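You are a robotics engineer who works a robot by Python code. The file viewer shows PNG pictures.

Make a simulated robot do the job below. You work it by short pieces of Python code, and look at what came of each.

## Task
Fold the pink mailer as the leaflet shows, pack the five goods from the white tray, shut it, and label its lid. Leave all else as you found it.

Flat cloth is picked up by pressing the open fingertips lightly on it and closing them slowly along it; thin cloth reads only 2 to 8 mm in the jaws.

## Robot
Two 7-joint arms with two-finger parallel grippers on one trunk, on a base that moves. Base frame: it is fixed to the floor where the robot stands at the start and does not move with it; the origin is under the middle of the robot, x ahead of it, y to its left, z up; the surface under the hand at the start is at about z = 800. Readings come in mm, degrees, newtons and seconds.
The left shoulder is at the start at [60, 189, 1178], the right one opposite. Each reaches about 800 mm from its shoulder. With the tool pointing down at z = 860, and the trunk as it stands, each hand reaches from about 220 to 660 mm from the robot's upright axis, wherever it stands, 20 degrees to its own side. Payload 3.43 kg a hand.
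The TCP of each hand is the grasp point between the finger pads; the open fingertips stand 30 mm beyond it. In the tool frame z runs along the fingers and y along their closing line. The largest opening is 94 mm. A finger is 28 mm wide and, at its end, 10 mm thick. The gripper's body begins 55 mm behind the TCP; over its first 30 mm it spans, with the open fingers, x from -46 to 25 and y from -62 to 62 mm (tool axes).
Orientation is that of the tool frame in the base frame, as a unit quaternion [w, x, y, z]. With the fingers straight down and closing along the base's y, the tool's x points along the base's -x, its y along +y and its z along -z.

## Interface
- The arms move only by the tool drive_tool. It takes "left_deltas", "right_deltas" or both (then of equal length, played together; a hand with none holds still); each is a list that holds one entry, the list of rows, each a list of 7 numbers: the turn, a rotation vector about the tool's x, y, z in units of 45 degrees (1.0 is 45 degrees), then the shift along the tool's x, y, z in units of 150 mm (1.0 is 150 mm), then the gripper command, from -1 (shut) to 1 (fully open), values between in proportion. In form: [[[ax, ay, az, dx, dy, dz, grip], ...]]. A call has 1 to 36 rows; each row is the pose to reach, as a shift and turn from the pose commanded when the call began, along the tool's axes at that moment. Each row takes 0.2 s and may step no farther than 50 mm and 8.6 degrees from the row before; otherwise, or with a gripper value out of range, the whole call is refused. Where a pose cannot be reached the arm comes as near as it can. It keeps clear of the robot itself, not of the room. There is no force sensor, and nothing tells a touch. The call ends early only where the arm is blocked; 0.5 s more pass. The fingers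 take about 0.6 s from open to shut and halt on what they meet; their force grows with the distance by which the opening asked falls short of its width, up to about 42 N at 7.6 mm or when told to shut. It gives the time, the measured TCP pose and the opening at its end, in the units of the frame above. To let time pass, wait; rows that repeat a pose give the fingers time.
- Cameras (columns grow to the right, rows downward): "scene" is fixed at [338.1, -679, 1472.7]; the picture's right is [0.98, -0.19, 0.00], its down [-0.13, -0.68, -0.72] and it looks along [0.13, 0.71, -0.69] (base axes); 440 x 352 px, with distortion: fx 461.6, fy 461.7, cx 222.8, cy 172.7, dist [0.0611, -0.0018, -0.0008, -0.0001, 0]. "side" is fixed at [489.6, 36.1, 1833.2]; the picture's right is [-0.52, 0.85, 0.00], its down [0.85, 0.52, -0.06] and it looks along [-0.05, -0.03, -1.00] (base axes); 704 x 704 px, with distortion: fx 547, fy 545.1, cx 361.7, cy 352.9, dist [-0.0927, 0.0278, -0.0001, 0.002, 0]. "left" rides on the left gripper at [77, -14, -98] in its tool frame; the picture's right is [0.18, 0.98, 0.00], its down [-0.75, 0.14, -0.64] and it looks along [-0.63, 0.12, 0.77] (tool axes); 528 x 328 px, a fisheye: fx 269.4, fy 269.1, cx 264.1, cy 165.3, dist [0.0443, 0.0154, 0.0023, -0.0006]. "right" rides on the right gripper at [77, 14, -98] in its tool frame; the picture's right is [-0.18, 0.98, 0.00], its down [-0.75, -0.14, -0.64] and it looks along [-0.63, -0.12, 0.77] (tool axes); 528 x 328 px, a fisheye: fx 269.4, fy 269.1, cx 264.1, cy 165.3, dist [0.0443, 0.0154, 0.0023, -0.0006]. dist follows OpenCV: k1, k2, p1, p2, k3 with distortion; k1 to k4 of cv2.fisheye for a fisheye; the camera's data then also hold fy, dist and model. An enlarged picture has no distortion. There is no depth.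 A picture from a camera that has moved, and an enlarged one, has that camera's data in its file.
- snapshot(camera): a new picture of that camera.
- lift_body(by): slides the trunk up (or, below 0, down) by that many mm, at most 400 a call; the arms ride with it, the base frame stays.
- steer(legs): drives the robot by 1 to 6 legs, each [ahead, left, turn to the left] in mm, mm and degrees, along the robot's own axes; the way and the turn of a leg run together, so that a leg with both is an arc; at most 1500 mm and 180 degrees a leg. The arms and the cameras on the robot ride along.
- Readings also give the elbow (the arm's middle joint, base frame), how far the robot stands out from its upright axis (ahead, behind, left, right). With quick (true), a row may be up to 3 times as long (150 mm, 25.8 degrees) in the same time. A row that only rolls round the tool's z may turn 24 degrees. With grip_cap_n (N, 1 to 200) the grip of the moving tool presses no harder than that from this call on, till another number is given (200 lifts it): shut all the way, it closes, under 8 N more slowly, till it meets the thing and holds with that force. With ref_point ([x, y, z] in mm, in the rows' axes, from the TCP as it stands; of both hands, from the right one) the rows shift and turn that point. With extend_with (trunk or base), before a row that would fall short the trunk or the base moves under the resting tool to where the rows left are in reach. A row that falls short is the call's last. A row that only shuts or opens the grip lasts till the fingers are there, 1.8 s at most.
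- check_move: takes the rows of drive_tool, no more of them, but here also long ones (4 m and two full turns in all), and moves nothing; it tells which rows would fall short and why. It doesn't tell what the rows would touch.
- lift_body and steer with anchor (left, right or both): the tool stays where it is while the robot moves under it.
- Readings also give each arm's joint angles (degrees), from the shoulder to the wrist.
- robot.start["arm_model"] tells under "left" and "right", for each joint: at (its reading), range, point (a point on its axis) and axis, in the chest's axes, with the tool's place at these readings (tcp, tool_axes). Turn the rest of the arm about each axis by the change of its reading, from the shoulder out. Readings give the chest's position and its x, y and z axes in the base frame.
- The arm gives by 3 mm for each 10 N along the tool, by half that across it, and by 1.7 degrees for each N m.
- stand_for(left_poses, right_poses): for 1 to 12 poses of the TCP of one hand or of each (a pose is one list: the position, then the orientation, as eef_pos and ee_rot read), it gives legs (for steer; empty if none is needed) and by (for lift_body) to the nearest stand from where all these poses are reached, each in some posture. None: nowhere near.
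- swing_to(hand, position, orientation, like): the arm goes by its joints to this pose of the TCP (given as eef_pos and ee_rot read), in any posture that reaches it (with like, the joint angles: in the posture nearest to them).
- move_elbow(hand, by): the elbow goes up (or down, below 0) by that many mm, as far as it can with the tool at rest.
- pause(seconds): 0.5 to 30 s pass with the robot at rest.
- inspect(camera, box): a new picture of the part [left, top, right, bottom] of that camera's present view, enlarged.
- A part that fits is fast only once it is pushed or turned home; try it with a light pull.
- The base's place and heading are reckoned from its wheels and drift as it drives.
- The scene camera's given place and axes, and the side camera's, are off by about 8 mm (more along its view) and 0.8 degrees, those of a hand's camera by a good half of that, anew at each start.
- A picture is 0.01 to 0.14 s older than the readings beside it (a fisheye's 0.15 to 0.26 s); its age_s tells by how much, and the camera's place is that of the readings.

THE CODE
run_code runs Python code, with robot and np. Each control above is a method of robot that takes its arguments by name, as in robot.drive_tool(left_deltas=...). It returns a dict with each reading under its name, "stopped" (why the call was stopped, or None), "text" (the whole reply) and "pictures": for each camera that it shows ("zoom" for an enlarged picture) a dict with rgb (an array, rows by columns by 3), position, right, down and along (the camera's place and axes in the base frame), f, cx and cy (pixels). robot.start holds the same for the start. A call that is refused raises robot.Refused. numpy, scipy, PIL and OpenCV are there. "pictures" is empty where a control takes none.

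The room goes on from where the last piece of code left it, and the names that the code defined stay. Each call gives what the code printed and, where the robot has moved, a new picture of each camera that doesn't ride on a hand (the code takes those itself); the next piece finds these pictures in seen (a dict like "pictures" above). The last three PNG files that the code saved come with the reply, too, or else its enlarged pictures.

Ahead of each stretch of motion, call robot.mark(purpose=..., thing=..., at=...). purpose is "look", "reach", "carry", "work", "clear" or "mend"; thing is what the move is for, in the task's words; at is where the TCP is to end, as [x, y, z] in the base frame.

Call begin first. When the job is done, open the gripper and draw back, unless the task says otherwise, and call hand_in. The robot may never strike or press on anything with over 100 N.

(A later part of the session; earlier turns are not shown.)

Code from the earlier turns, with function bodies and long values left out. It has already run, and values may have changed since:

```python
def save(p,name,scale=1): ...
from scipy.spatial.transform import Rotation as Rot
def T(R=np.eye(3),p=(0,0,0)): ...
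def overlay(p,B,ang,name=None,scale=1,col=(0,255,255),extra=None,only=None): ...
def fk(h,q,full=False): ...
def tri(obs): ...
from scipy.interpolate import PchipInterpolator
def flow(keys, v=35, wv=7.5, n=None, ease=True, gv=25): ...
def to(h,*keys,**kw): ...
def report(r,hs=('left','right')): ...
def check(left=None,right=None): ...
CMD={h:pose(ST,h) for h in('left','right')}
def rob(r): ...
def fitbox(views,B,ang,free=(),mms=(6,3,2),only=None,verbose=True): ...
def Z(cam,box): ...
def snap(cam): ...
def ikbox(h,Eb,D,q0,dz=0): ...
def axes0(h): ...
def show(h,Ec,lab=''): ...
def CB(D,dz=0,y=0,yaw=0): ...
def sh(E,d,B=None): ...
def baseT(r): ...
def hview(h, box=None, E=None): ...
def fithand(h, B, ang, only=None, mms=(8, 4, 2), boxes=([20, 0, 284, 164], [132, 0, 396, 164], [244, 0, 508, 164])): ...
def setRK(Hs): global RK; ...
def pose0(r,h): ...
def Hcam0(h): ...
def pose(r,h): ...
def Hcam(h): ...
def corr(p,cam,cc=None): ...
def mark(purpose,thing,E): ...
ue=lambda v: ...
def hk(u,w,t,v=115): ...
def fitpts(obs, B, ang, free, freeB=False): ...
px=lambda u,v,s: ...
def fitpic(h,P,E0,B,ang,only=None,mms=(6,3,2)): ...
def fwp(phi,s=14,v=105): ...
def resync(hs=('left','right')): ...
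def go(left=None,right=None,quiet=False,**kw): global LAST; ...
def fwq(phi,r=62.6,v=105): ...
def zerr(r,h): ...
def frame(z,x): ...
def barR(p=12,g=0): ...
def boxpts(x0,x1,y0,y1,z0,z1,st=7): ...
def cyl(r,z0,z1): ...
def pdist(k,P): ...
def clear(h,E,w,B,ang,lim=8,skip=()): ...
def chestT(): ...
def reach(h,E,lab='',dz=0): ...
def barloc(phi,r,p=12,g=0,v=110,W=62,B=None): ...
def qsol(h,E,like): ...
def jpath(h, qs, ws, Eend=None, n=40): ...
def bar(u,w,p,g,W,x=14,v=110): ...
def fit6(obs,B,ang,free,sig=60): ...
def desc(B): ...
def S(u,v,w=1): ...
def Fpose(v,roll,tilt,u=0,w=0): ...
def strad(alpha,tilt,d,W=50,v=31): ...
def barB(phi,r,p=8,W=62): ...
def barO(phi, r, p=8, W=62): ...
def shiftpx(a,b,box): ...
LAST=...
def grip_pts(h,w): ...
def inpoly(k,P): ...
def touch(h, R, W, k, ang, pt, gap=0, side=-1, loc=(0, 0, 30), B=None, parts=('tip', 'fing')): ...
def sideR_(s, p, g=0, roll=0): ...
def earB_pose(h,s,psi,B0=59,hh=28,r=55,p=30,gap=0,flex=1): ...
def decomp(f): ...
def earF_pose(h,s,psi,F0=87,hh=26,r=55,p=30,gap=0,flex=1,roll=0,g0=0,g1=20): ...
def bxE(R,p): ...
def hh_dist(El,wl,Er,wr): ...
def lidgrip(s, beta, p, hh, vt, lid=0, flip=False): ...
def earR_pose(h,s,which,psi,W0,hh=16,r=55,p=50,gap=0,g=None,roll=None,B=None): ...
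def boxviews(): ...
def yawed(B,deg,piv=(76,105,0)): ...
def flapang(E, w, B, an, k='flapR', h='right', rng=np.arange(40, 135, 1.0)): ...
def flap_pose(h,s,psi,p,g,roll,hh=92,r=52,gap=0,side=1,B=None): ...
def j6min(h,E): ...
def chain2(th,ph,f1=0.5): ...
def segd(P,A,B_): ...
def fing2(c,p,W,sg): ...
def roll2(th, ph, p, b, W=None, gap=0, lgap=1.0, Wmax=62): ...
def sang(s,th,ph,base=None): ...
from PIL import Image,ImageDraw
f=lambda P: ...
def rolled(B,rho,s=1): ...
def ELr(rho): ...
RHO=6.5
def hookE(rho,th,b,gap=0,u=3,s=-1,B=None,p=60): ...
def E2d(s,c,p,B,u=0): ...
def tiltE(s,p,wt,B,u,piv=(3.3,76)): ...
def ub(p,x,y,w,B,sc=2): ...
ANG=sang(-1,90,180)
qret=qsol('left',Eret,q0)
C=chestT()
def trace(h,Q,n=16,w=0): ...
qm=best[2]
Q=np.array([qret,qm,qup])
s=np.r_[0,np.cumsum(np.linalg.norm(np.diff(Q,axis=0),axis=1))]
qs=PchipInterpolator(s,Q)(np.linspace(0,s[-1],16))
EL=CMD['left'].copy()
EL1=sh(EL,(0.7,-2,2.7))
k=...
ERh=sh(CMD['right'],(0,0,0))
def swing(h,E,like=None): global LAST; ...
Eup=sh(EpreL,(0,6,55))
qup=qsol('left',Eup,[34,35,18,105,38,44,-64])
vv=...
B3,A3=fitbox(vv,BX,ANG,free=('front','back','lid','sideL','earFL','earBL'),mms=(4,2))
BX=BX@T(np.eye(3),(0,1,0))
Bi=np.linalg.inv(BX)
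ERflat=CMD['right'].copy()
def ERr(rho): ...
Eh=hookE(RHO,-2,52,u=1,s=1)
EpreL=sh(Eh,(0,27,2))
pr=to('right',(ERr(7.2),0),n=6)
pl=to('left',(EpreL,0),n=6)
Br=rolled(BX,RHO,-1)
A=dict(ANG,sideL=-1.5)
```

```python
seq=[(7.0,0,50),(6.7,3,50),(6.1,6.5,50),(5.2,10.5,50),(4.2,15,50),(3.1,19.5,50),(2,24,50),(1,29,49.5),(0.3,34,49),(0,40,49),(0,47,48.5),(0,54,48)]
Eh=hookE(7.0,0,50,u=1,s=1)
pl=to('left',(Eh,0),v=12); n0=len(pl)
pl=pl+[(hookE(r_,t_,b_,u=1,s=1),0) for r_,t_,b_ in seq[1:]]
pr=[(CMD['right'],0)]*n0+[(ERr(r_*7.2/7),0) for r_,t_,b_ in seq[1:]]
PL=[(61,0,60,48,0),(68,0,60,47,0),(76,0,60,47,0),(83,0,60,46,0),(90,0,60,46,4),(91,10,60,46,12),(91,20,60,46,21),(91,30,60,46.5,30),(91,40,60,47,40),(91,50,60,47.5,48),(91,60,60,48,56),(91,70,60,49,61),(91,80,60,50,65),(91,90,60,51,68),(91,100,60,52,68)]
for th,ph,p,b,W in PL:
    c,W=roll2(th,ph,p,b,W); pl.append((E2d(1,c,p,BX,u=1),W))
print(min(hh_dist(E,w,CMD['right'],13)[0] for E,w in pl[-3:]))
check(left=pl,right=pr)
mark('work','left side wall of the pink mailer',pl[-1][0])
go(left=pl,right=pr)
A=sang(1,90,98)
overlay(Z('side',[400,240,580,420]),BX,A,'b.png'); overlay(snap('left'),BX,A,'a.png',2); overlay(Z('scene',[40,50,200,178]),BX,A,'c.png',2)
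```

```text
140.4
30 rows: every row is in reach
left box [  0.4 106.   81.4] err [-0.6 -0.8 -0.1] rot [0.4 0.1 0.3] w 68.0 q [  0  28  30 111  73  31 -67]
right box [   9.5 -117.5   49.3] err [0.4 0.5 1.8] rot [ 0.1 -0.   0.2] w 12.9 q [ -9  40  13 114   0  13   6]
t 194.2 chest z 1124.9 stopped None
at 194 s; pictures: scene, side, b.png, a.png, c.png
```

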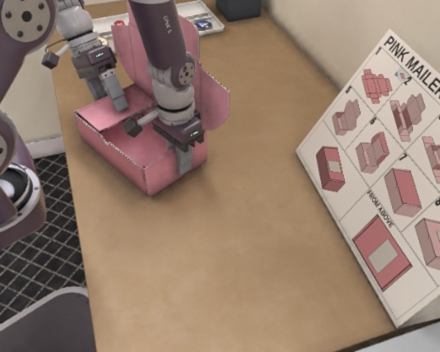

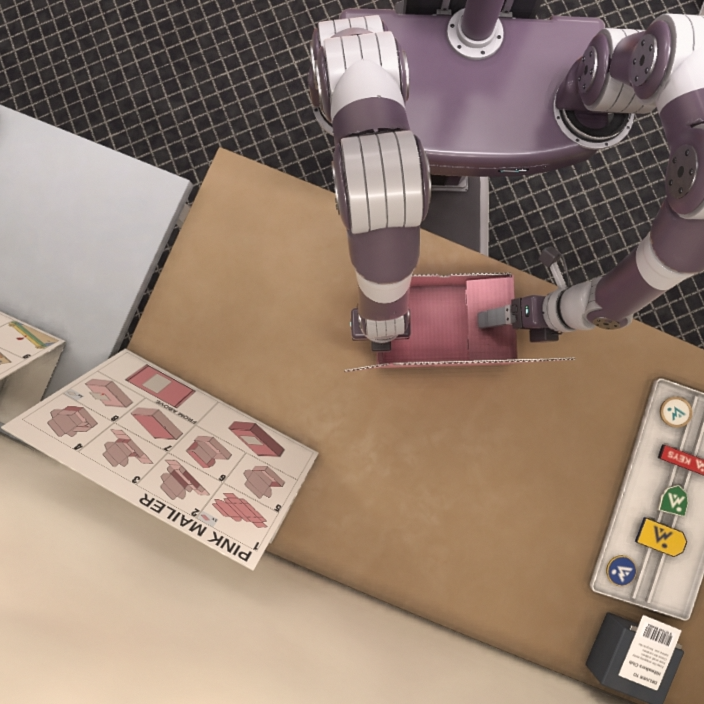

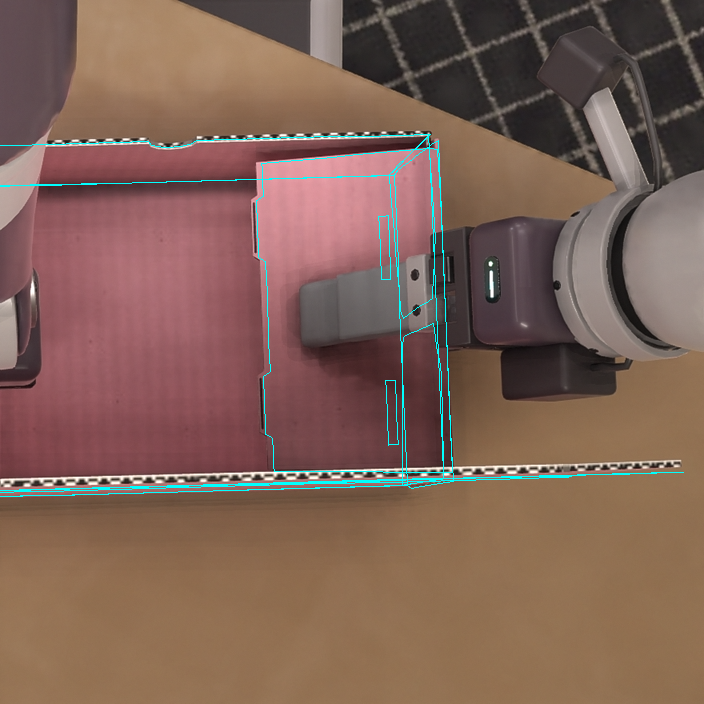

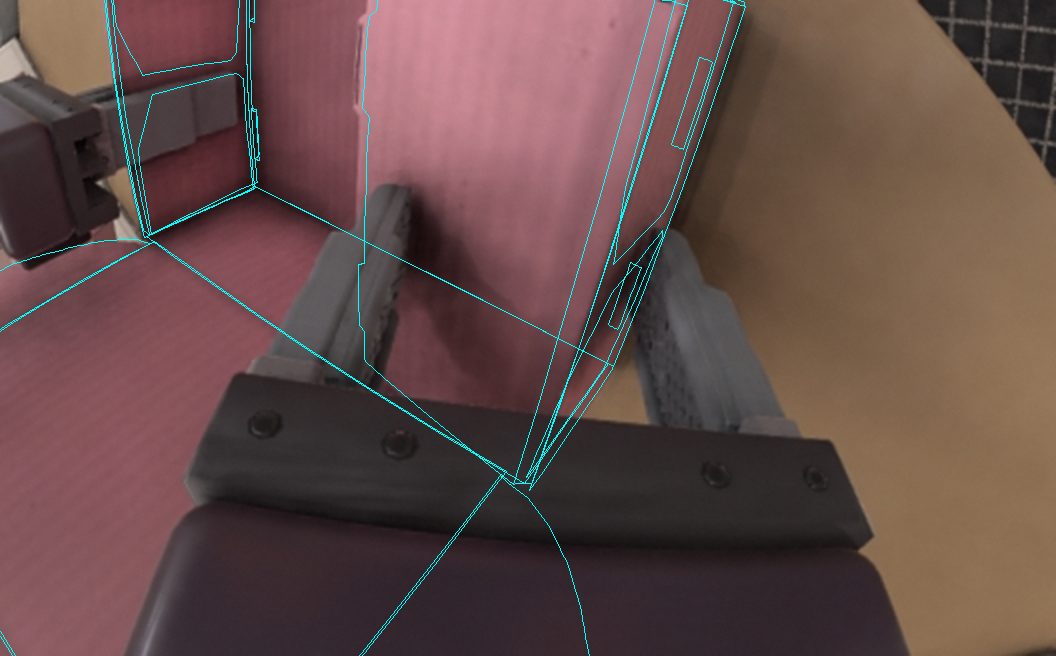

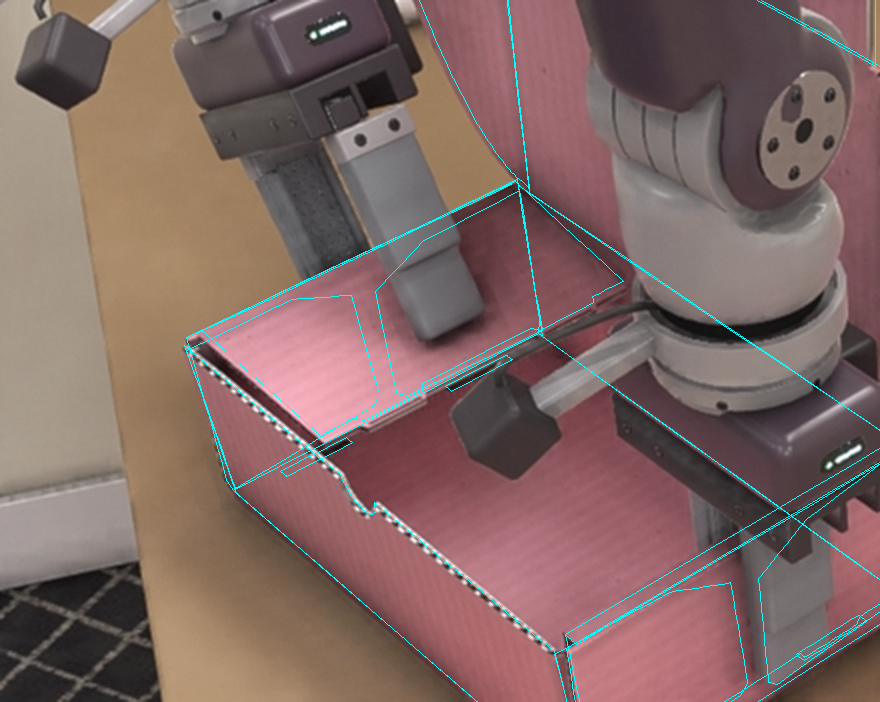

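```python
PL=[(91,108,61,53),(90.5,116,63,54),(90.5,123,66.5,54),(90,130,71,55),(90,136,76,55),(90,142,81,55.5),(90,148,86,56),(90,153,90.5,56.5),(90,158,94,57),(90,162,96,57.5),(90,166,96.5,57.5),(90,170,96.5,57.5),(90,174,96.5,57.5),(90,178,96.5,57.5)]
pl=[]
for th,ph,p,b in PL:
    c,W=roll2(th,ph,p,b,None,Wmax=70,lgap=0.3); pl.append((E2d(1,c,p,BX,u=1),W)); print(ph,c.round(1),W)
Eend=tiltE(1,96.5,50,BX,1,piv=(4.4,77)); print((Bi@Eend)[:3,3])
pl+=[(Eend,12.5)]
check(left=pl)
mark('work','left inner wall of the pink mailer',Eend)
go(left=pl)
z=Z('left',[228,0,338,70]); overlay(z,BX,sang(1,90,180),'b.png',2,only=['floor'])
save(snap('left'),'a.png',2); save(snap('right'),'c.png',2)
```

```text
108 [13.6 74.8] 66.75
116 [13.2 69.7] 63.75
123 [13.5 67.2] 58.5
130 [13.9 65.1] 53.5
136 [14.5 64. ] 48.5
142 [15.2 62.4] 43.75
148 [15.6 60.6] 39.0
153 [15.  58.9] 37.0
158 [13.2 57. ] 36.0
162 [11.5 55.4] 34.5
166 [ 9.6 53.9] 31.25
170 [ 7.6 52.5] 27.5
174 [ 5.6 51.4] 23.5
178 [ 3.5 50.6] 19.75
[  1.   118.86  50.17]
15 rows: every row is in reach
left box [ -0.1 114.2  59.3] err [-1.1 -4.6  9.1] rot [-2.9 -0.8 -0.4] w 19.4 q [-18  46  -2 125 -17  12  38]
right box [   8.9 -117.6   49.2] err [-0.1  0.4  1.7] rot [ 0.2 -0.3 -0.2] w 12.9 q [ -9  40  13 114   0  13   6]
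t 197.7 chest z 1124.6 stopped None
at 198 s; pictures: scene, side, b.png, a.png, c.png
```

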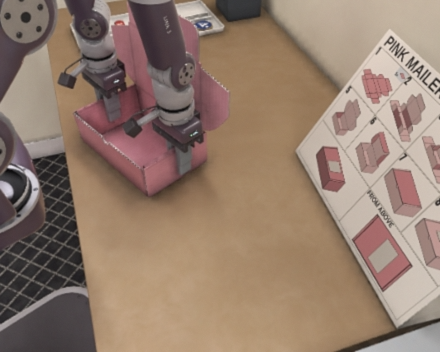

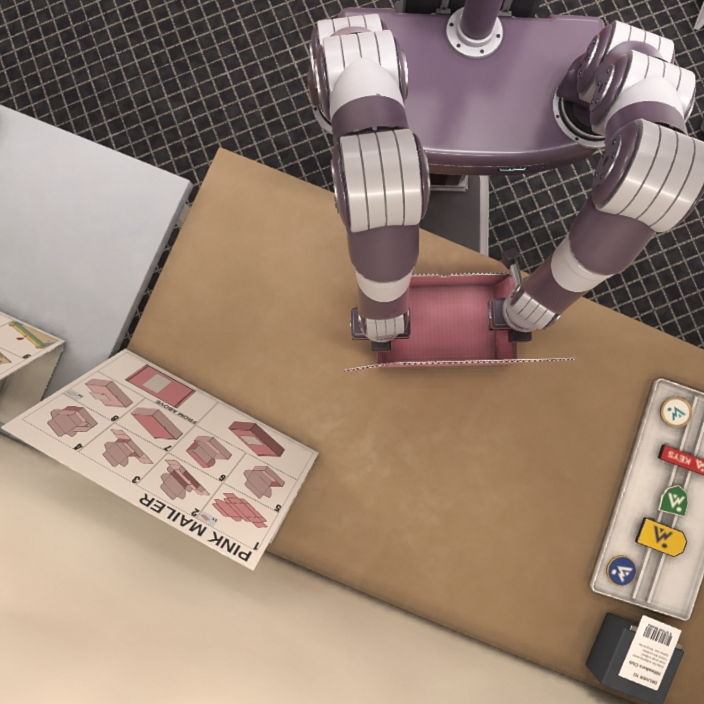

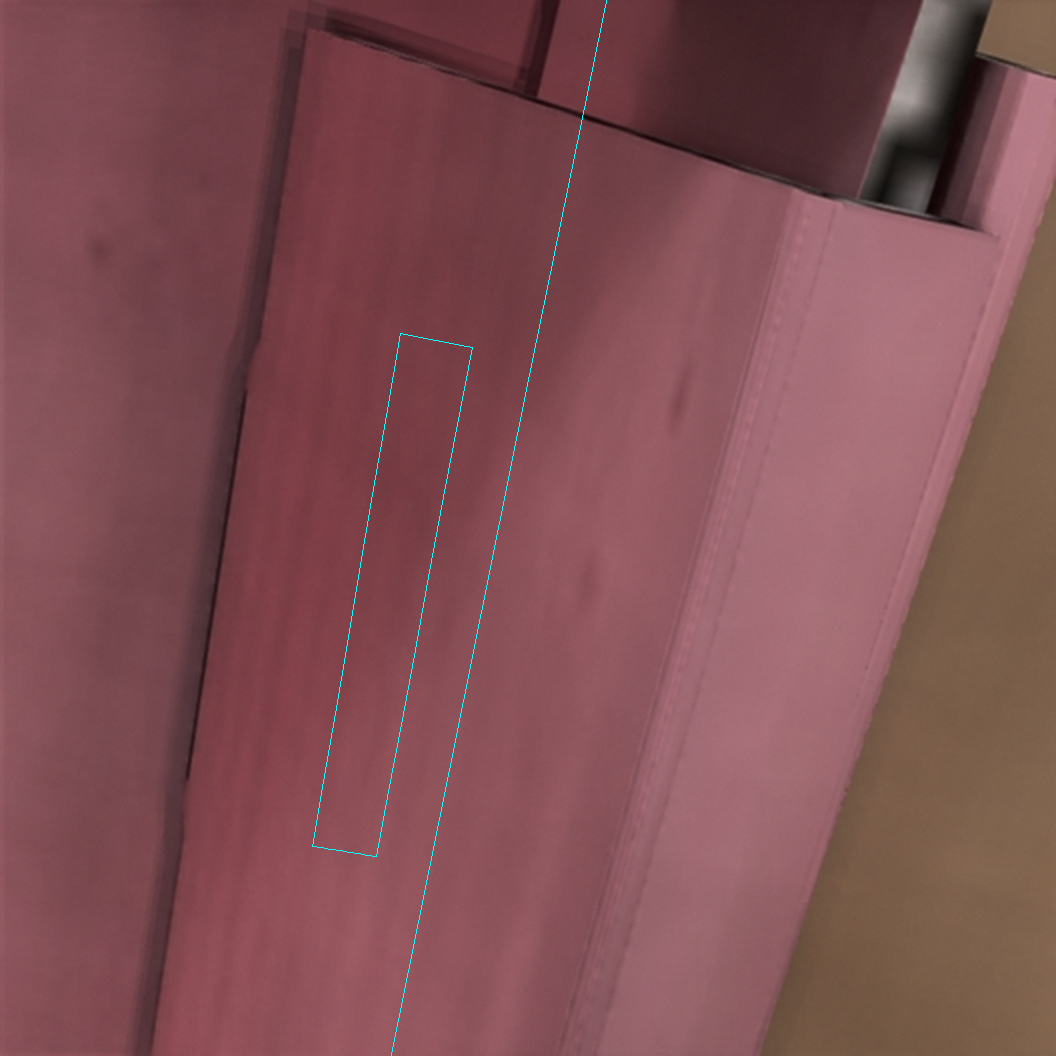

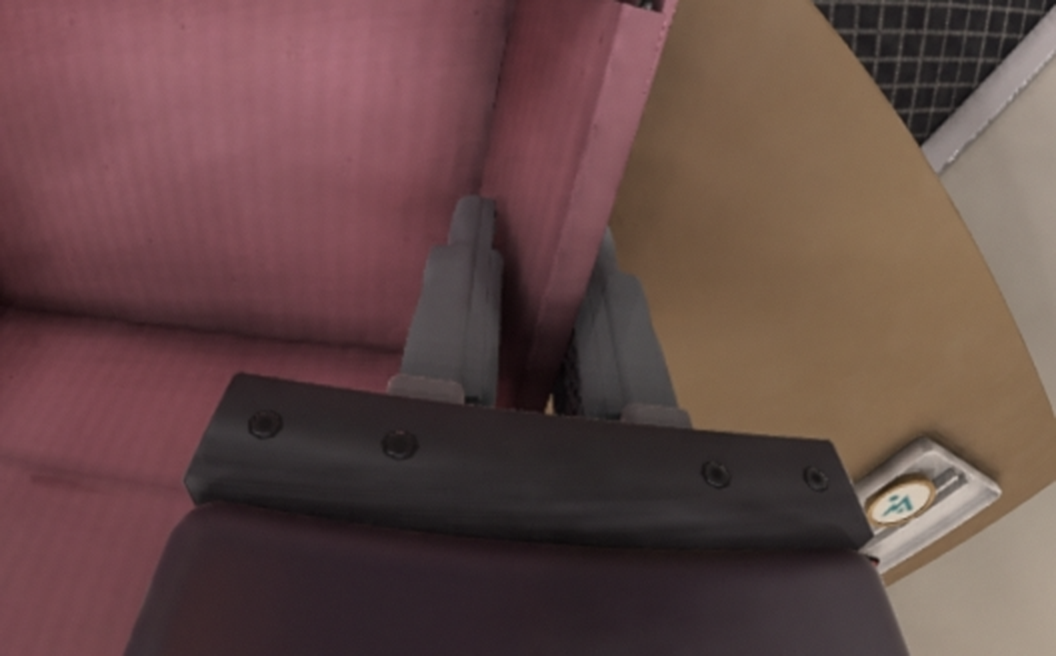

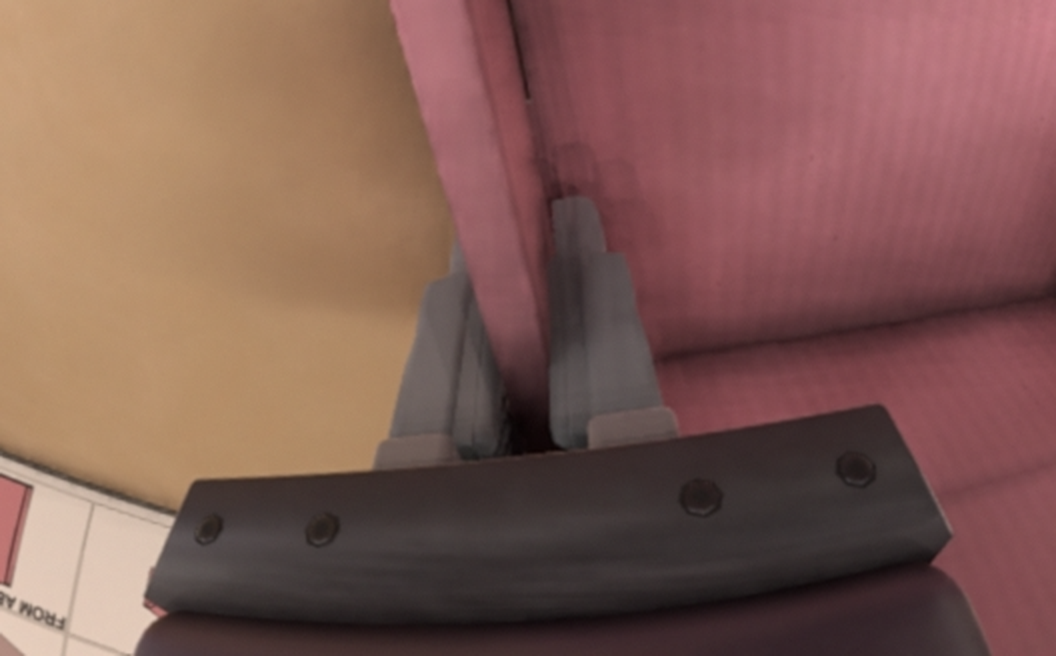

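```python
pl=[(tiltE(1,96.5,w_,BX,1,piv=(y_,77)),W_) for w_,y_,W_ in ((54,5.2,12.5),(58,5.2,12.5),(60.5,4.8,12.5),(61,4.4,9))]
mark('work','left inner wall of the pink mailer',pl[-1][0])
go(left=pl)
z=Z('left',[228,0,338,70]); overlay(z,BX,sang(1,90,180),'b.png',2,only=['floor'])
save(snap('left'),'a.png',2); save(Z('side',[470,250,550,330]),'c.png')
```

```text
left box [ -0.1 116.4  62.3] err [-1.1 -1.3  1.2] rot [-1.2  0.   0.1] w 14.2 q [-19  46  -2 124 -20  15  41]
right box [   9.3 -117.6   49.2] err [0.2 0.4 1.7] rot [ 0.3 -0.3 -0.1] w 12.9 q [ -9  40  13 114   1  12   5]
t 199.1 chest z 1124.6 stopped None
at 199 s; pictures: scene, side, b.png, a.png, c.png
```

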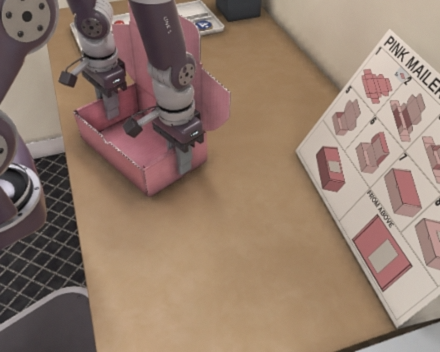

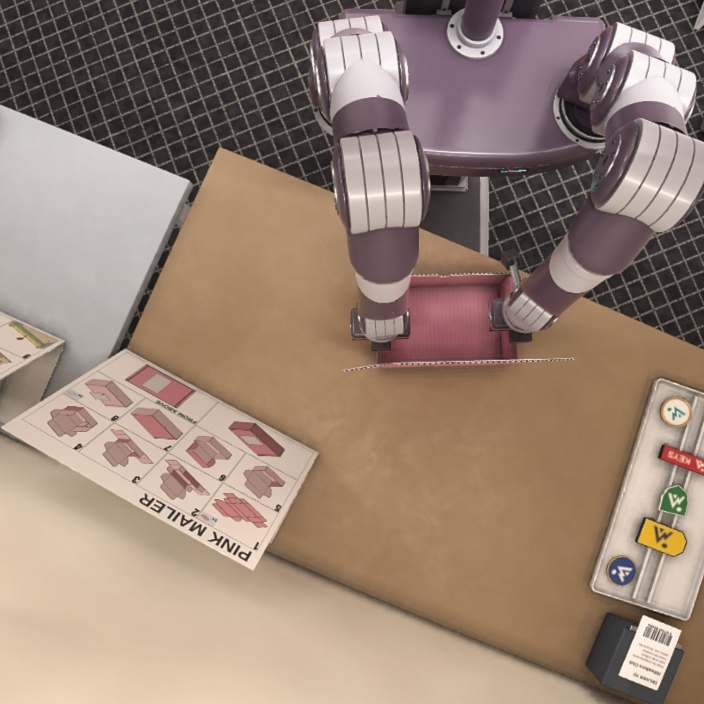

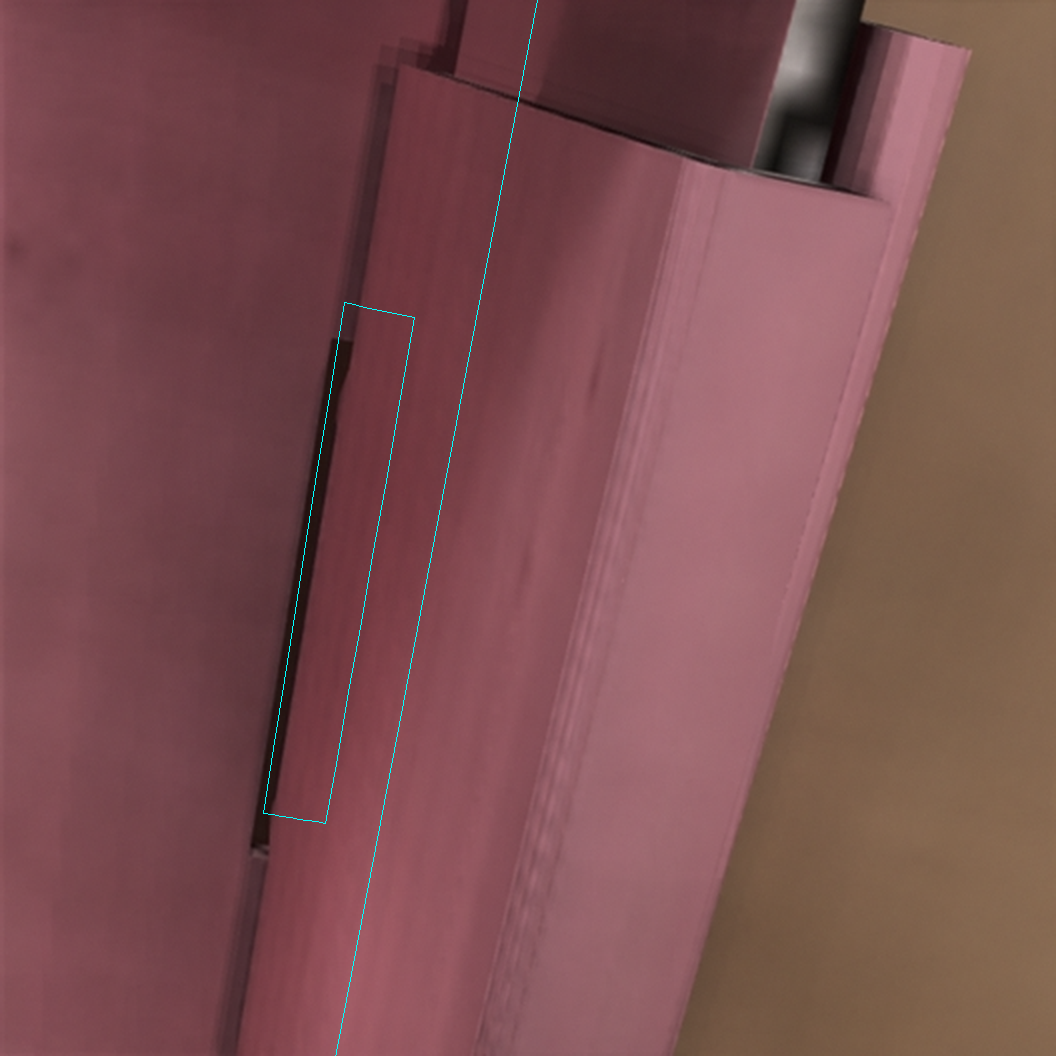

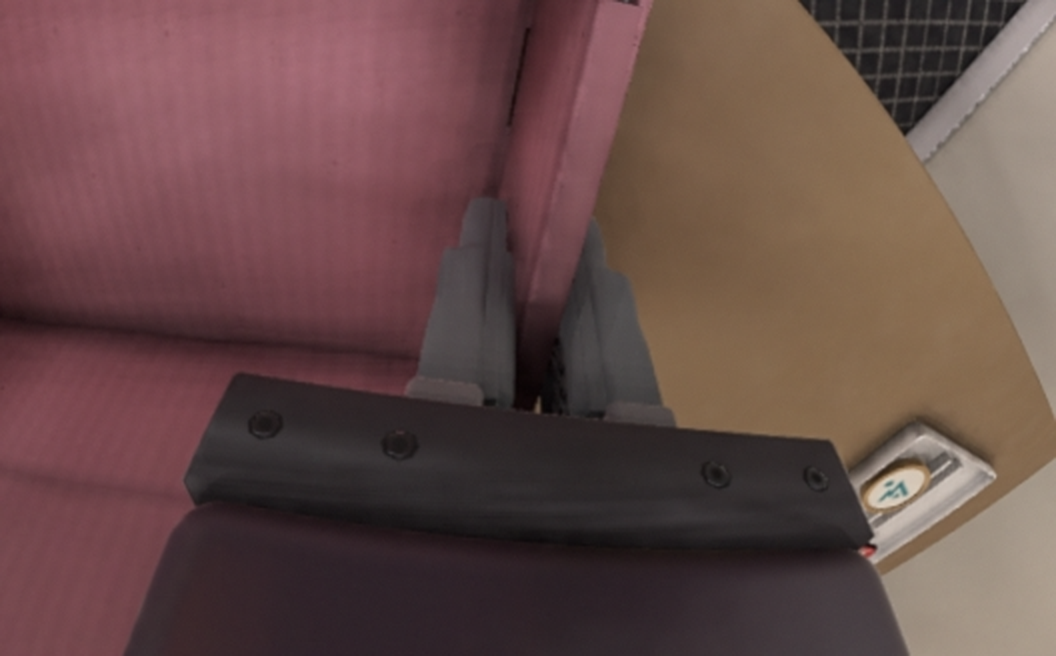

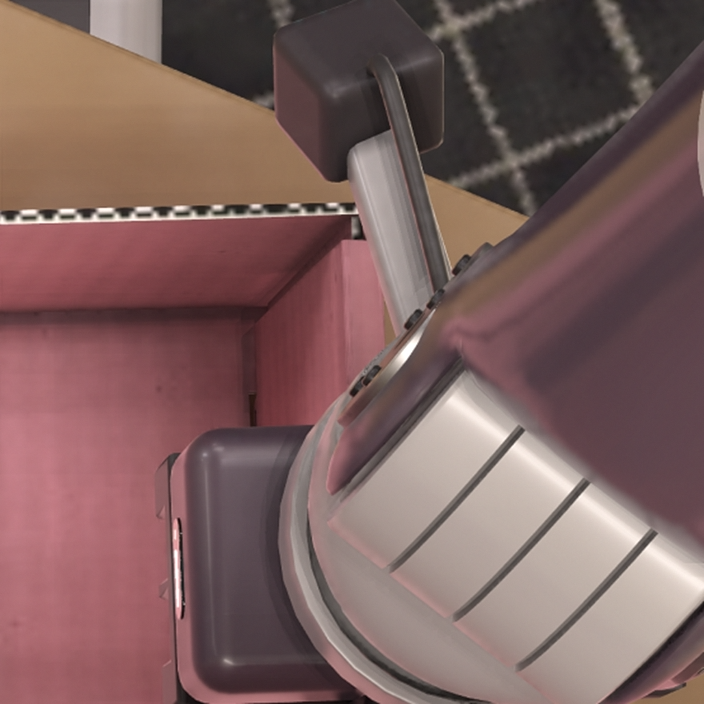

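```python
zb=Z('scene',[85,110,135,150]); save(zb,'a.png',2)
E0=CMD['left'].copy()
pl=[(sh(E0,(0,0.05*d,-d)),0) for d in (0.5,2,4,6,8,10,11.5)]
mark('work','left inner wall of the pink mailer',pl[-1][0])
go(left=pl,grip_cap_n=15)
z=Z('left',[228,0,338,70]); save(z,'b.png',2)
save(Z('scene',[85,110,135,150]),'c.png',2)
```

```text
left box [  0.4 117.5  57.2] err [-0.6 -0.7  7.6] rot [-0.8 -0.2  0. ] w 15.2 q [-19  47  -2 124 -22  14  43]
right box [   9.3 -117.2   49.2] err [0.2 0.8 1.7] rot [ 0.1 -0.1  0. ] w 12.9 q [ -9  40  13 114   0  13   6]
t 201.0 chest z 1124.6 stopped None
at 201 s; pictures: scene, side, a.png, b.png, c.png
```

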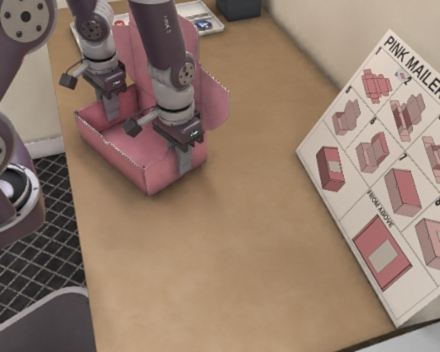

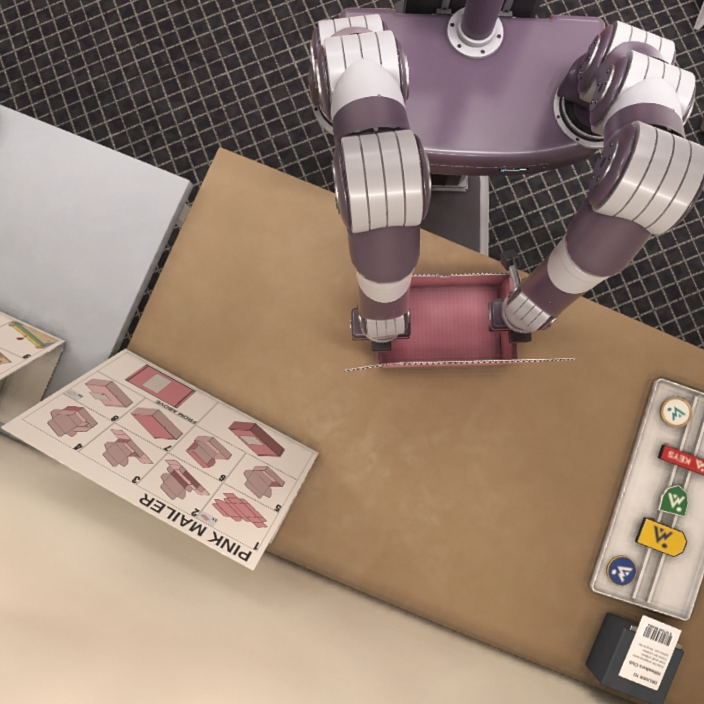

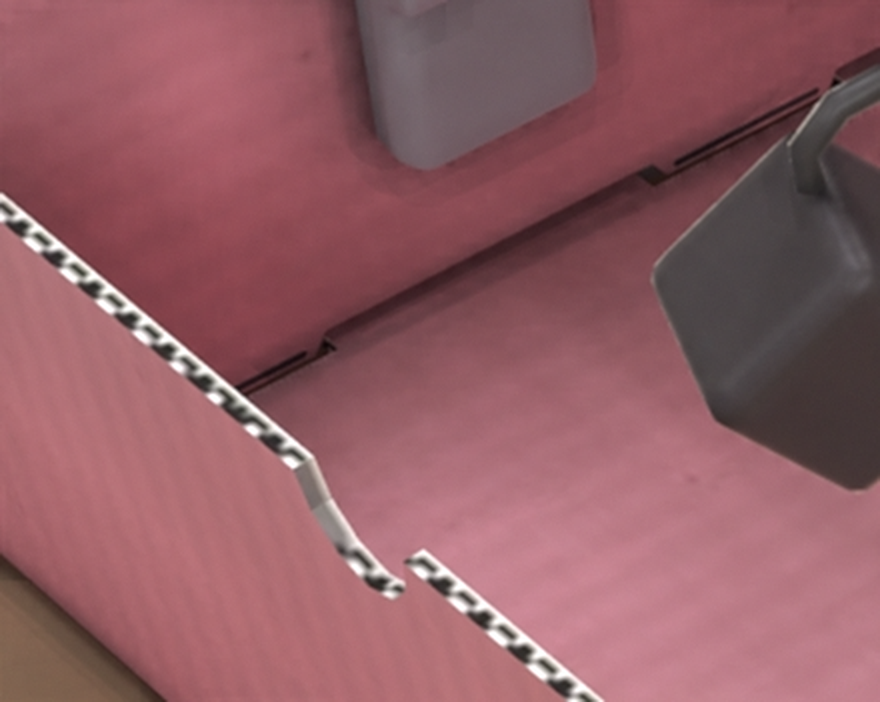

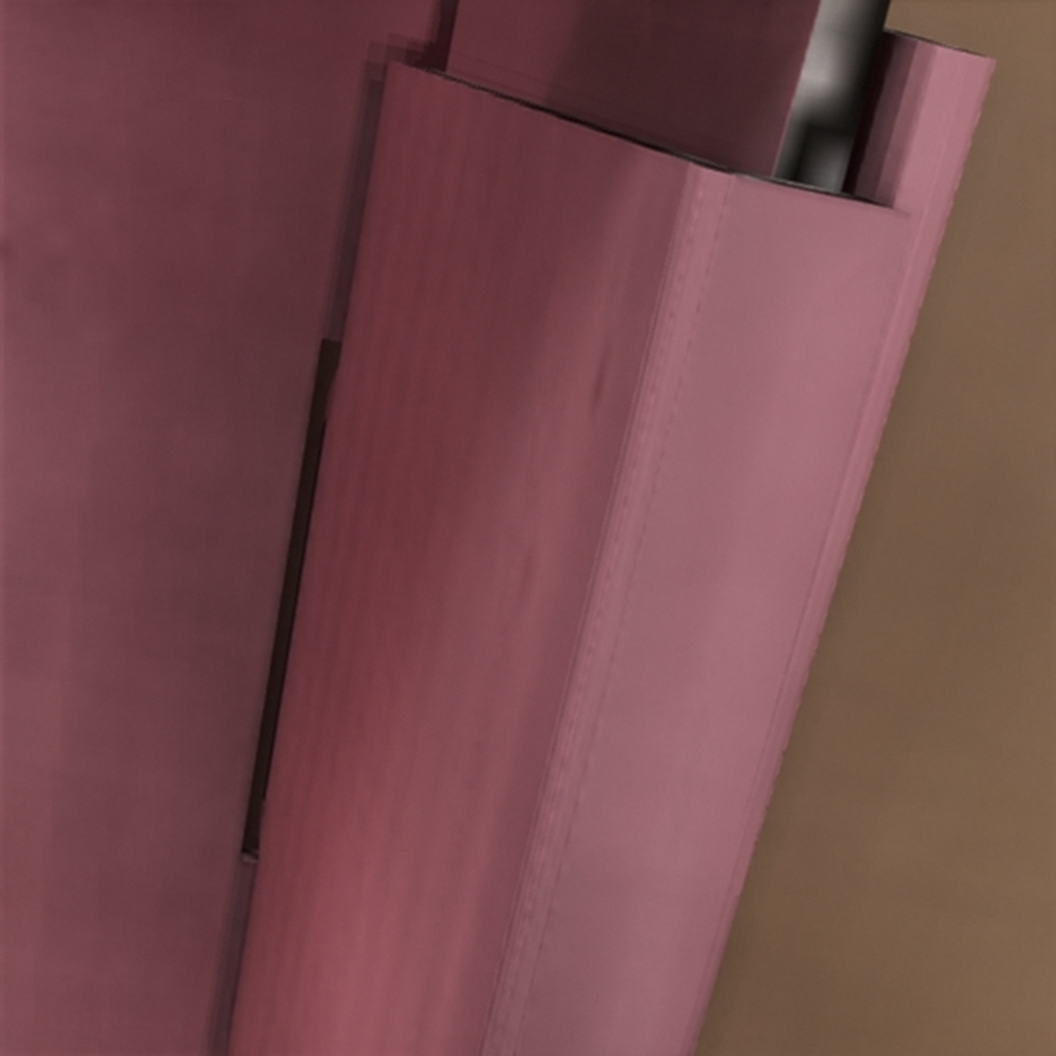

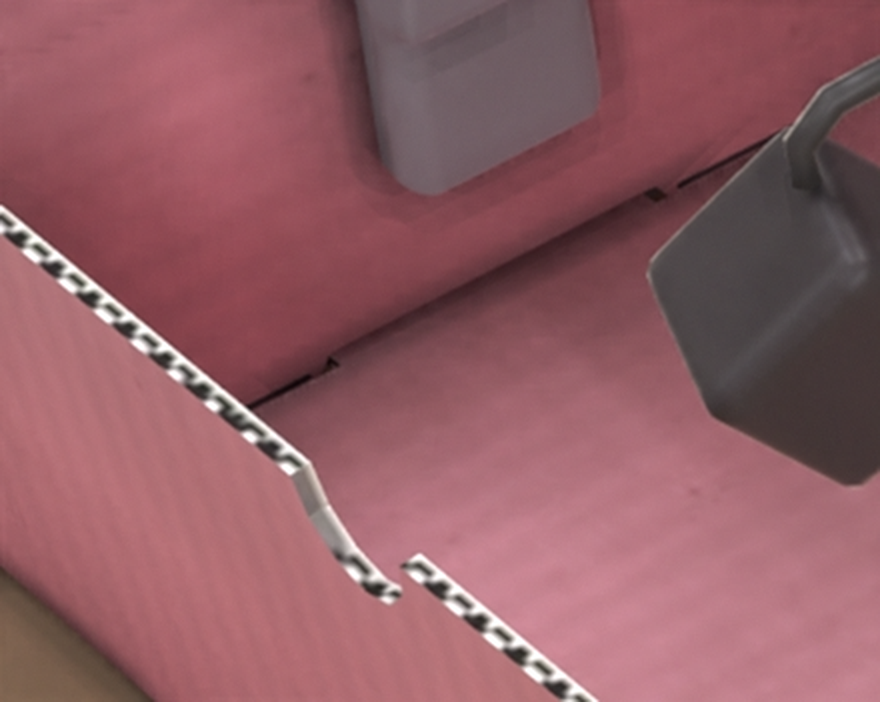

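```python
zt1=Z('side',[604,370,704,470]); zt2=Z('side',[604,440,704,570]); zt3=Z('side',[574,530,704,704])
save(zt1,'a.png'); save(zt2,'b.png'); save(zt3,'c.png')
```

```text
at 201 s; pictures: a.png, b.png, c.png
```

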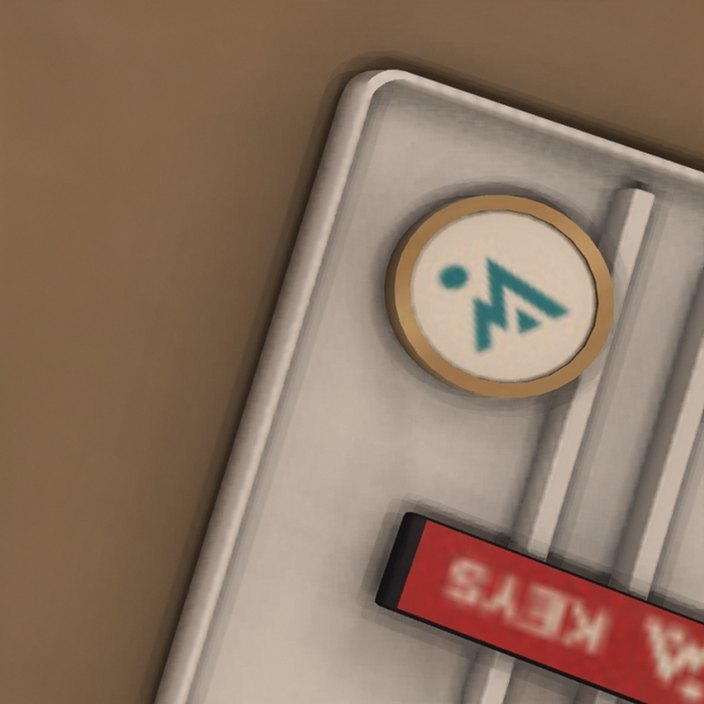

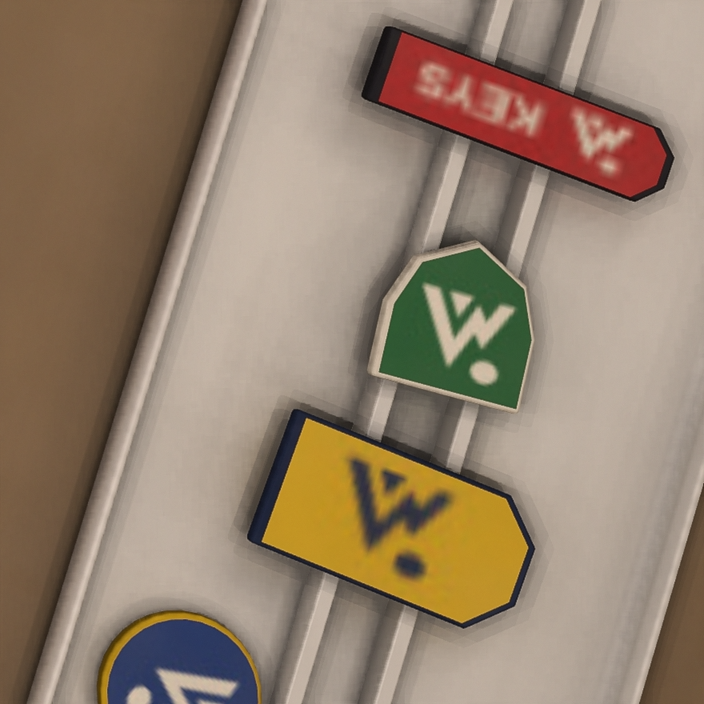

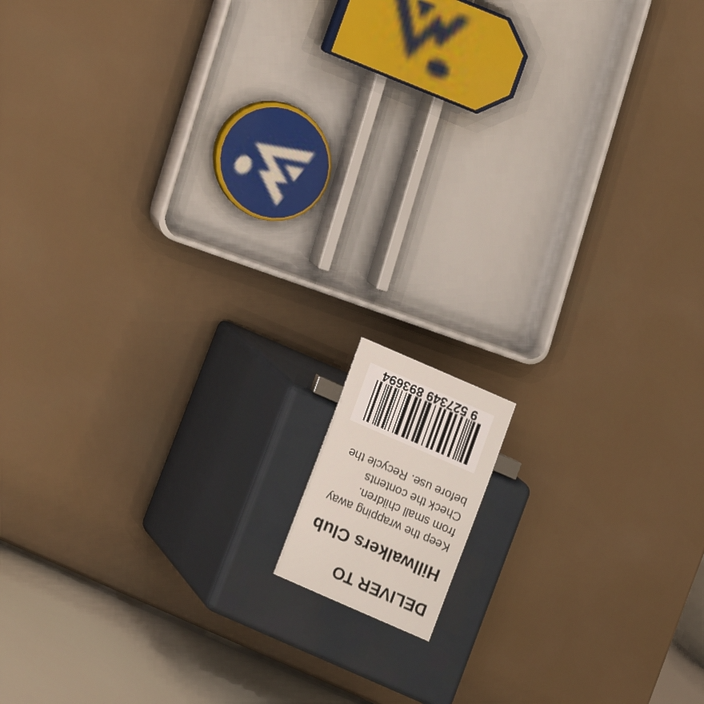

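```python
zl=Z('side',[110,340,220,450]); zl2=Z('side',[170,400,330,560]); zl3=Z('scene',[290,20,440,330])
Image.fromarray(zl['rgb'].astype(np.uint8)).rotate(150,expand=True,resample=Image.BICUBIC).save('a.png')
Image.fromarray(zl2['rgb'].astype(np.uint8)).rotate(150,expand=True,resample=Image.BICUBIC).save('b.png')
save(Z('scene',[170,0,280,60]),'c.png',2)
```

```text
at 201 s; pictures: a.png, b.png, c.png
```

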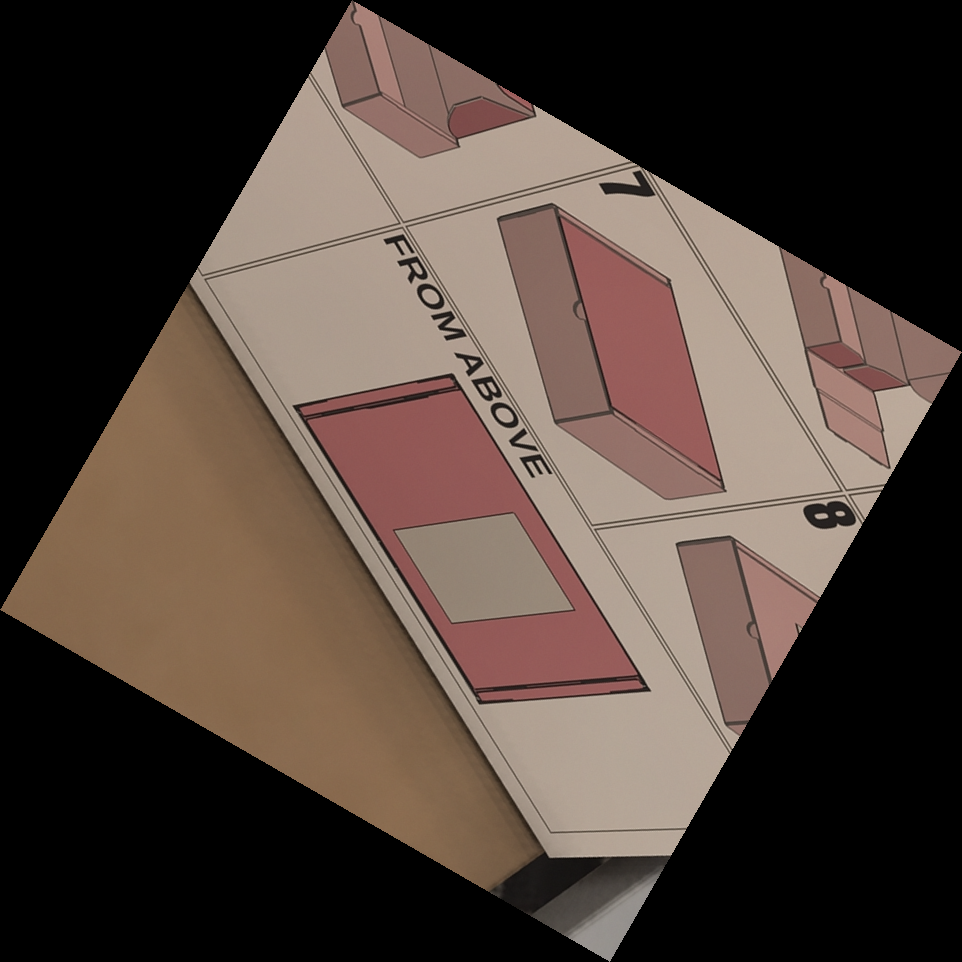

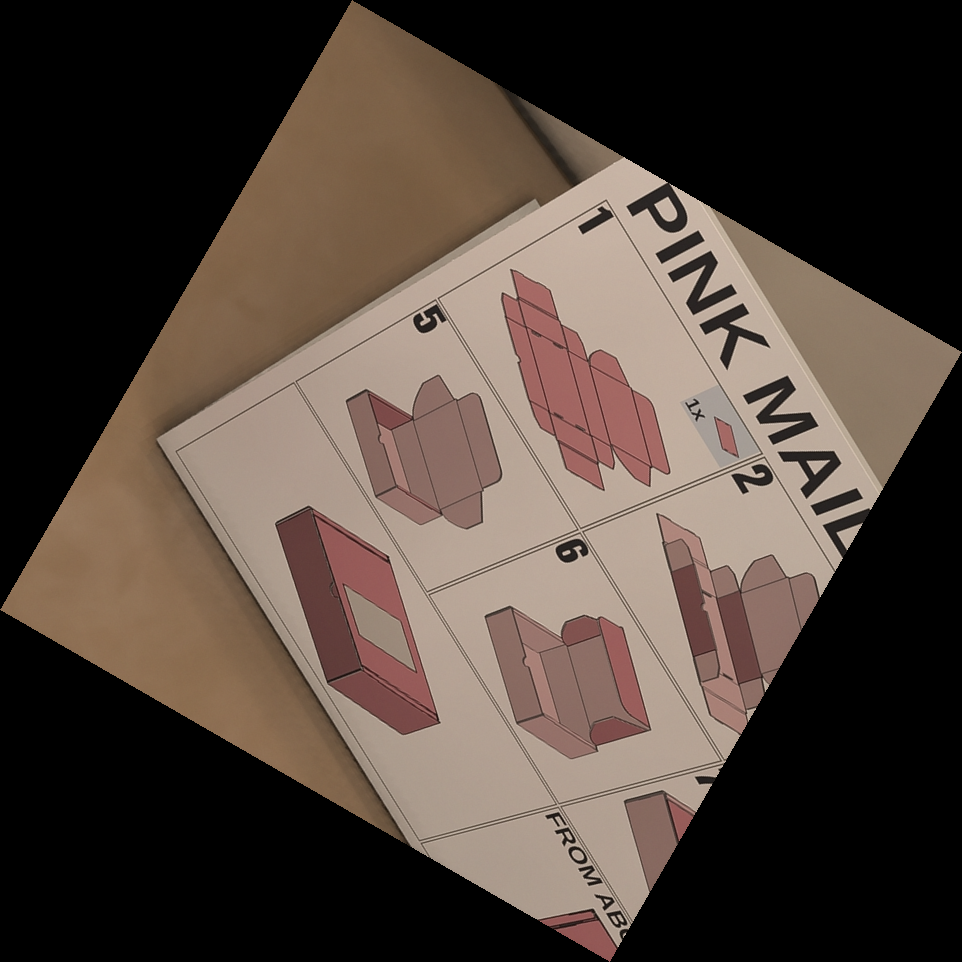

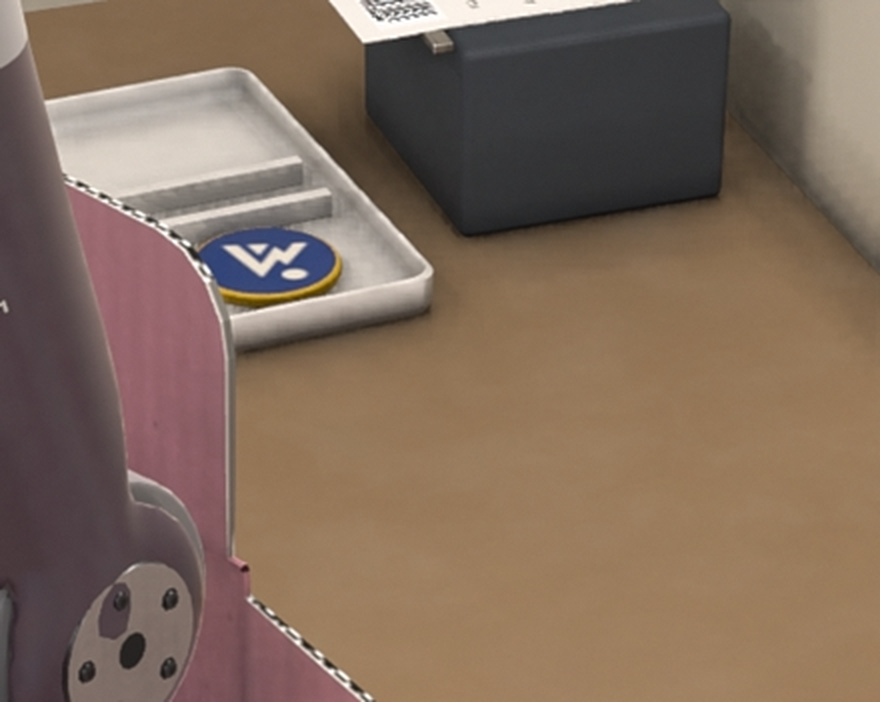

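```python
import cv2
src=np.float32([(295,406),(453,375),(650,691),(479,703)]); dst=np.float32([(-78,122),(78,122),(78,-122),(-78,-122)])
H=cv2.getPerspectiveTransform(src,dst)
LABP=cv2.perspectiveTransform(np.float32([[(395,528),(514,513),(575,610),(452,623)]]),H)[0]; print(LABP.round(1),LABP.mean(0))
zs=Z('scene',[170,0,280,60])
def P2(x,y): return ((x+.5)/2-.5,(y+.5)/2-.5)
decomp(tri)
pairs={'rail1 end':((zt3,326,267),(zs,)+P2(329,193)),'rail2 end':((zt3,383,288),(zs,)+P2(298,160)),'blue c':((zt3,274,161),(zs,)+P2(269,261)),'tray corner':((zt3,163,228),(zs,)+P2(428,268)),'tray corner2':((zt3,543,359),(zs,)+P2(243,70)),'label corner':((zt3,362,338),(zs,)+P2(366,42)),'bar':((zt3,319,384),(zs,)+P2(441,44)),'disp bot':((zt3,222,322),(zs,)+P2(465,235)),'disp bot2':((zt3,144,527),(zs,)+P2(719,193)),'disp top':((zt3,290,390),(zs,)+P2(466,55))}
for k,v in pairs.items(): print(k,tri(list(v)))
print(robot.start['pictures'].keys())
s0=robot.start['pictures']['side']['rgb']; Image.fromarray(s0[370:704,570:704].astype(np.uint8)).resize((402,1002),Image.LANCZOS).save('a.png')
s0=robot.start['pictures']['scene']['rgb']; Image.fromarray(s0[0:70,60:280].astype(np.uint8)).resize((1100,350),Image.LANCZOS).save('b.png')
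```

```text
[[-55.4  18.8]
 [ 57.2  17.5]
 [ 57.7 -58. ]
 [-57.1 -58.4]] [  0.59 -20.  ]
tri : np zeros + NULL|self (3, 3) CALL1 A np zeros + NULL|self 3 CALL1 b BUILD_L0 L obs GET_ITE to L2 UNPACK_2 p, uv unproj + NULL p BUILD_L1 uv LIST_EX1 INTRINSIC_LIST_TO_TUPLE CALL_FU0 UNPACK_2 o, d np eye + NULL|self 3 CALL1 np outer + NULL|self d, d CALL2 - M, A M += A, b M, o @ += b, L append + NULL|self o, M BUILD_T2 CALL1 POP_TOP to L1 END_FOR POP_TOP np linalg solve + NULL|self A, b CALL2 X, X L GET_ITE o M SWAP3 BUILD_L0 SWAP2 GET_ITE to L4 UNPACK_2 o, M round + NULL float + NULL np linalg norm + NULL|self M, X o - @ CALL1 CALL1 1 CALL2 LIST_AP2 to L3 END_FOR POP_TOP SWAP3 M o BUILD_T2 RETURN_ SWAP2 POP_TOP SWAP3 M o RERAISE0

Traceback (most recent call last):
  File "code119", line 9, in <module>
    for k,v in pairs.items(): print(k,tri(list(v)))
                                      ~~~^^^^^^^^^
  File "code12", line 4, in tri
    for p,uv in obs:
        ^^^^
ValueError: too many values to unpack (expected 2)
at 201 s; pictures: 588_zoom.png
```

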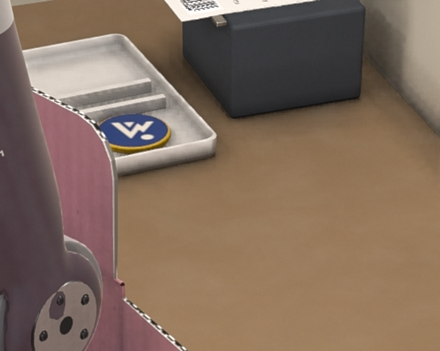

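```python
for k,v in pairs.items():
    X,res=tri([(p,(a_,b_)) for p,a_,b_ in v]); print(k,X.round(1),res)
s0=robot.start['pictures']['side']['rgb']; Image.fromarray(s0[370:704,570:704].astype(np.uint8)).resize((402,1002),Image.LANCZOS).save('a.png')
s0=robot.start['pictures']['scene']['rgb']; Image.fromarray(s0[0:70,60:280].astype(np.uint8)).resize((1100,350),Image.LANCZOS).save('b.png')
save(Z('scene',[66,0,136,62]),'c.png',2)
```

```text
rail1 end [568.  677.  810.6] [0.9, 0.9]
rail2 end [561.6 705.7 811.3] [0.2, 0.2]
blue c [536.7 631.7 807.9] [0.9, 0.9]
tray corner [591.5 595.3 817.4] [0.0, 0.0]
tray corner2 [552.  788.3 812.5] [1.6, 1.6]
label corner [582.  667.4 873.1] [0.4, 0.4]
bar [609.8 660.8 872.7] [0.1, 0.1]
disp bot [617.7 652.5 800.3] [0.1, 0.1]
disp bot2 [723.3 668.1 800. ] [0.3, 0.3]
disp top [618.3 651.5 871.8] [1.0, 1.0]
at 201 s; pictures: a.png, b.png, c.png
```

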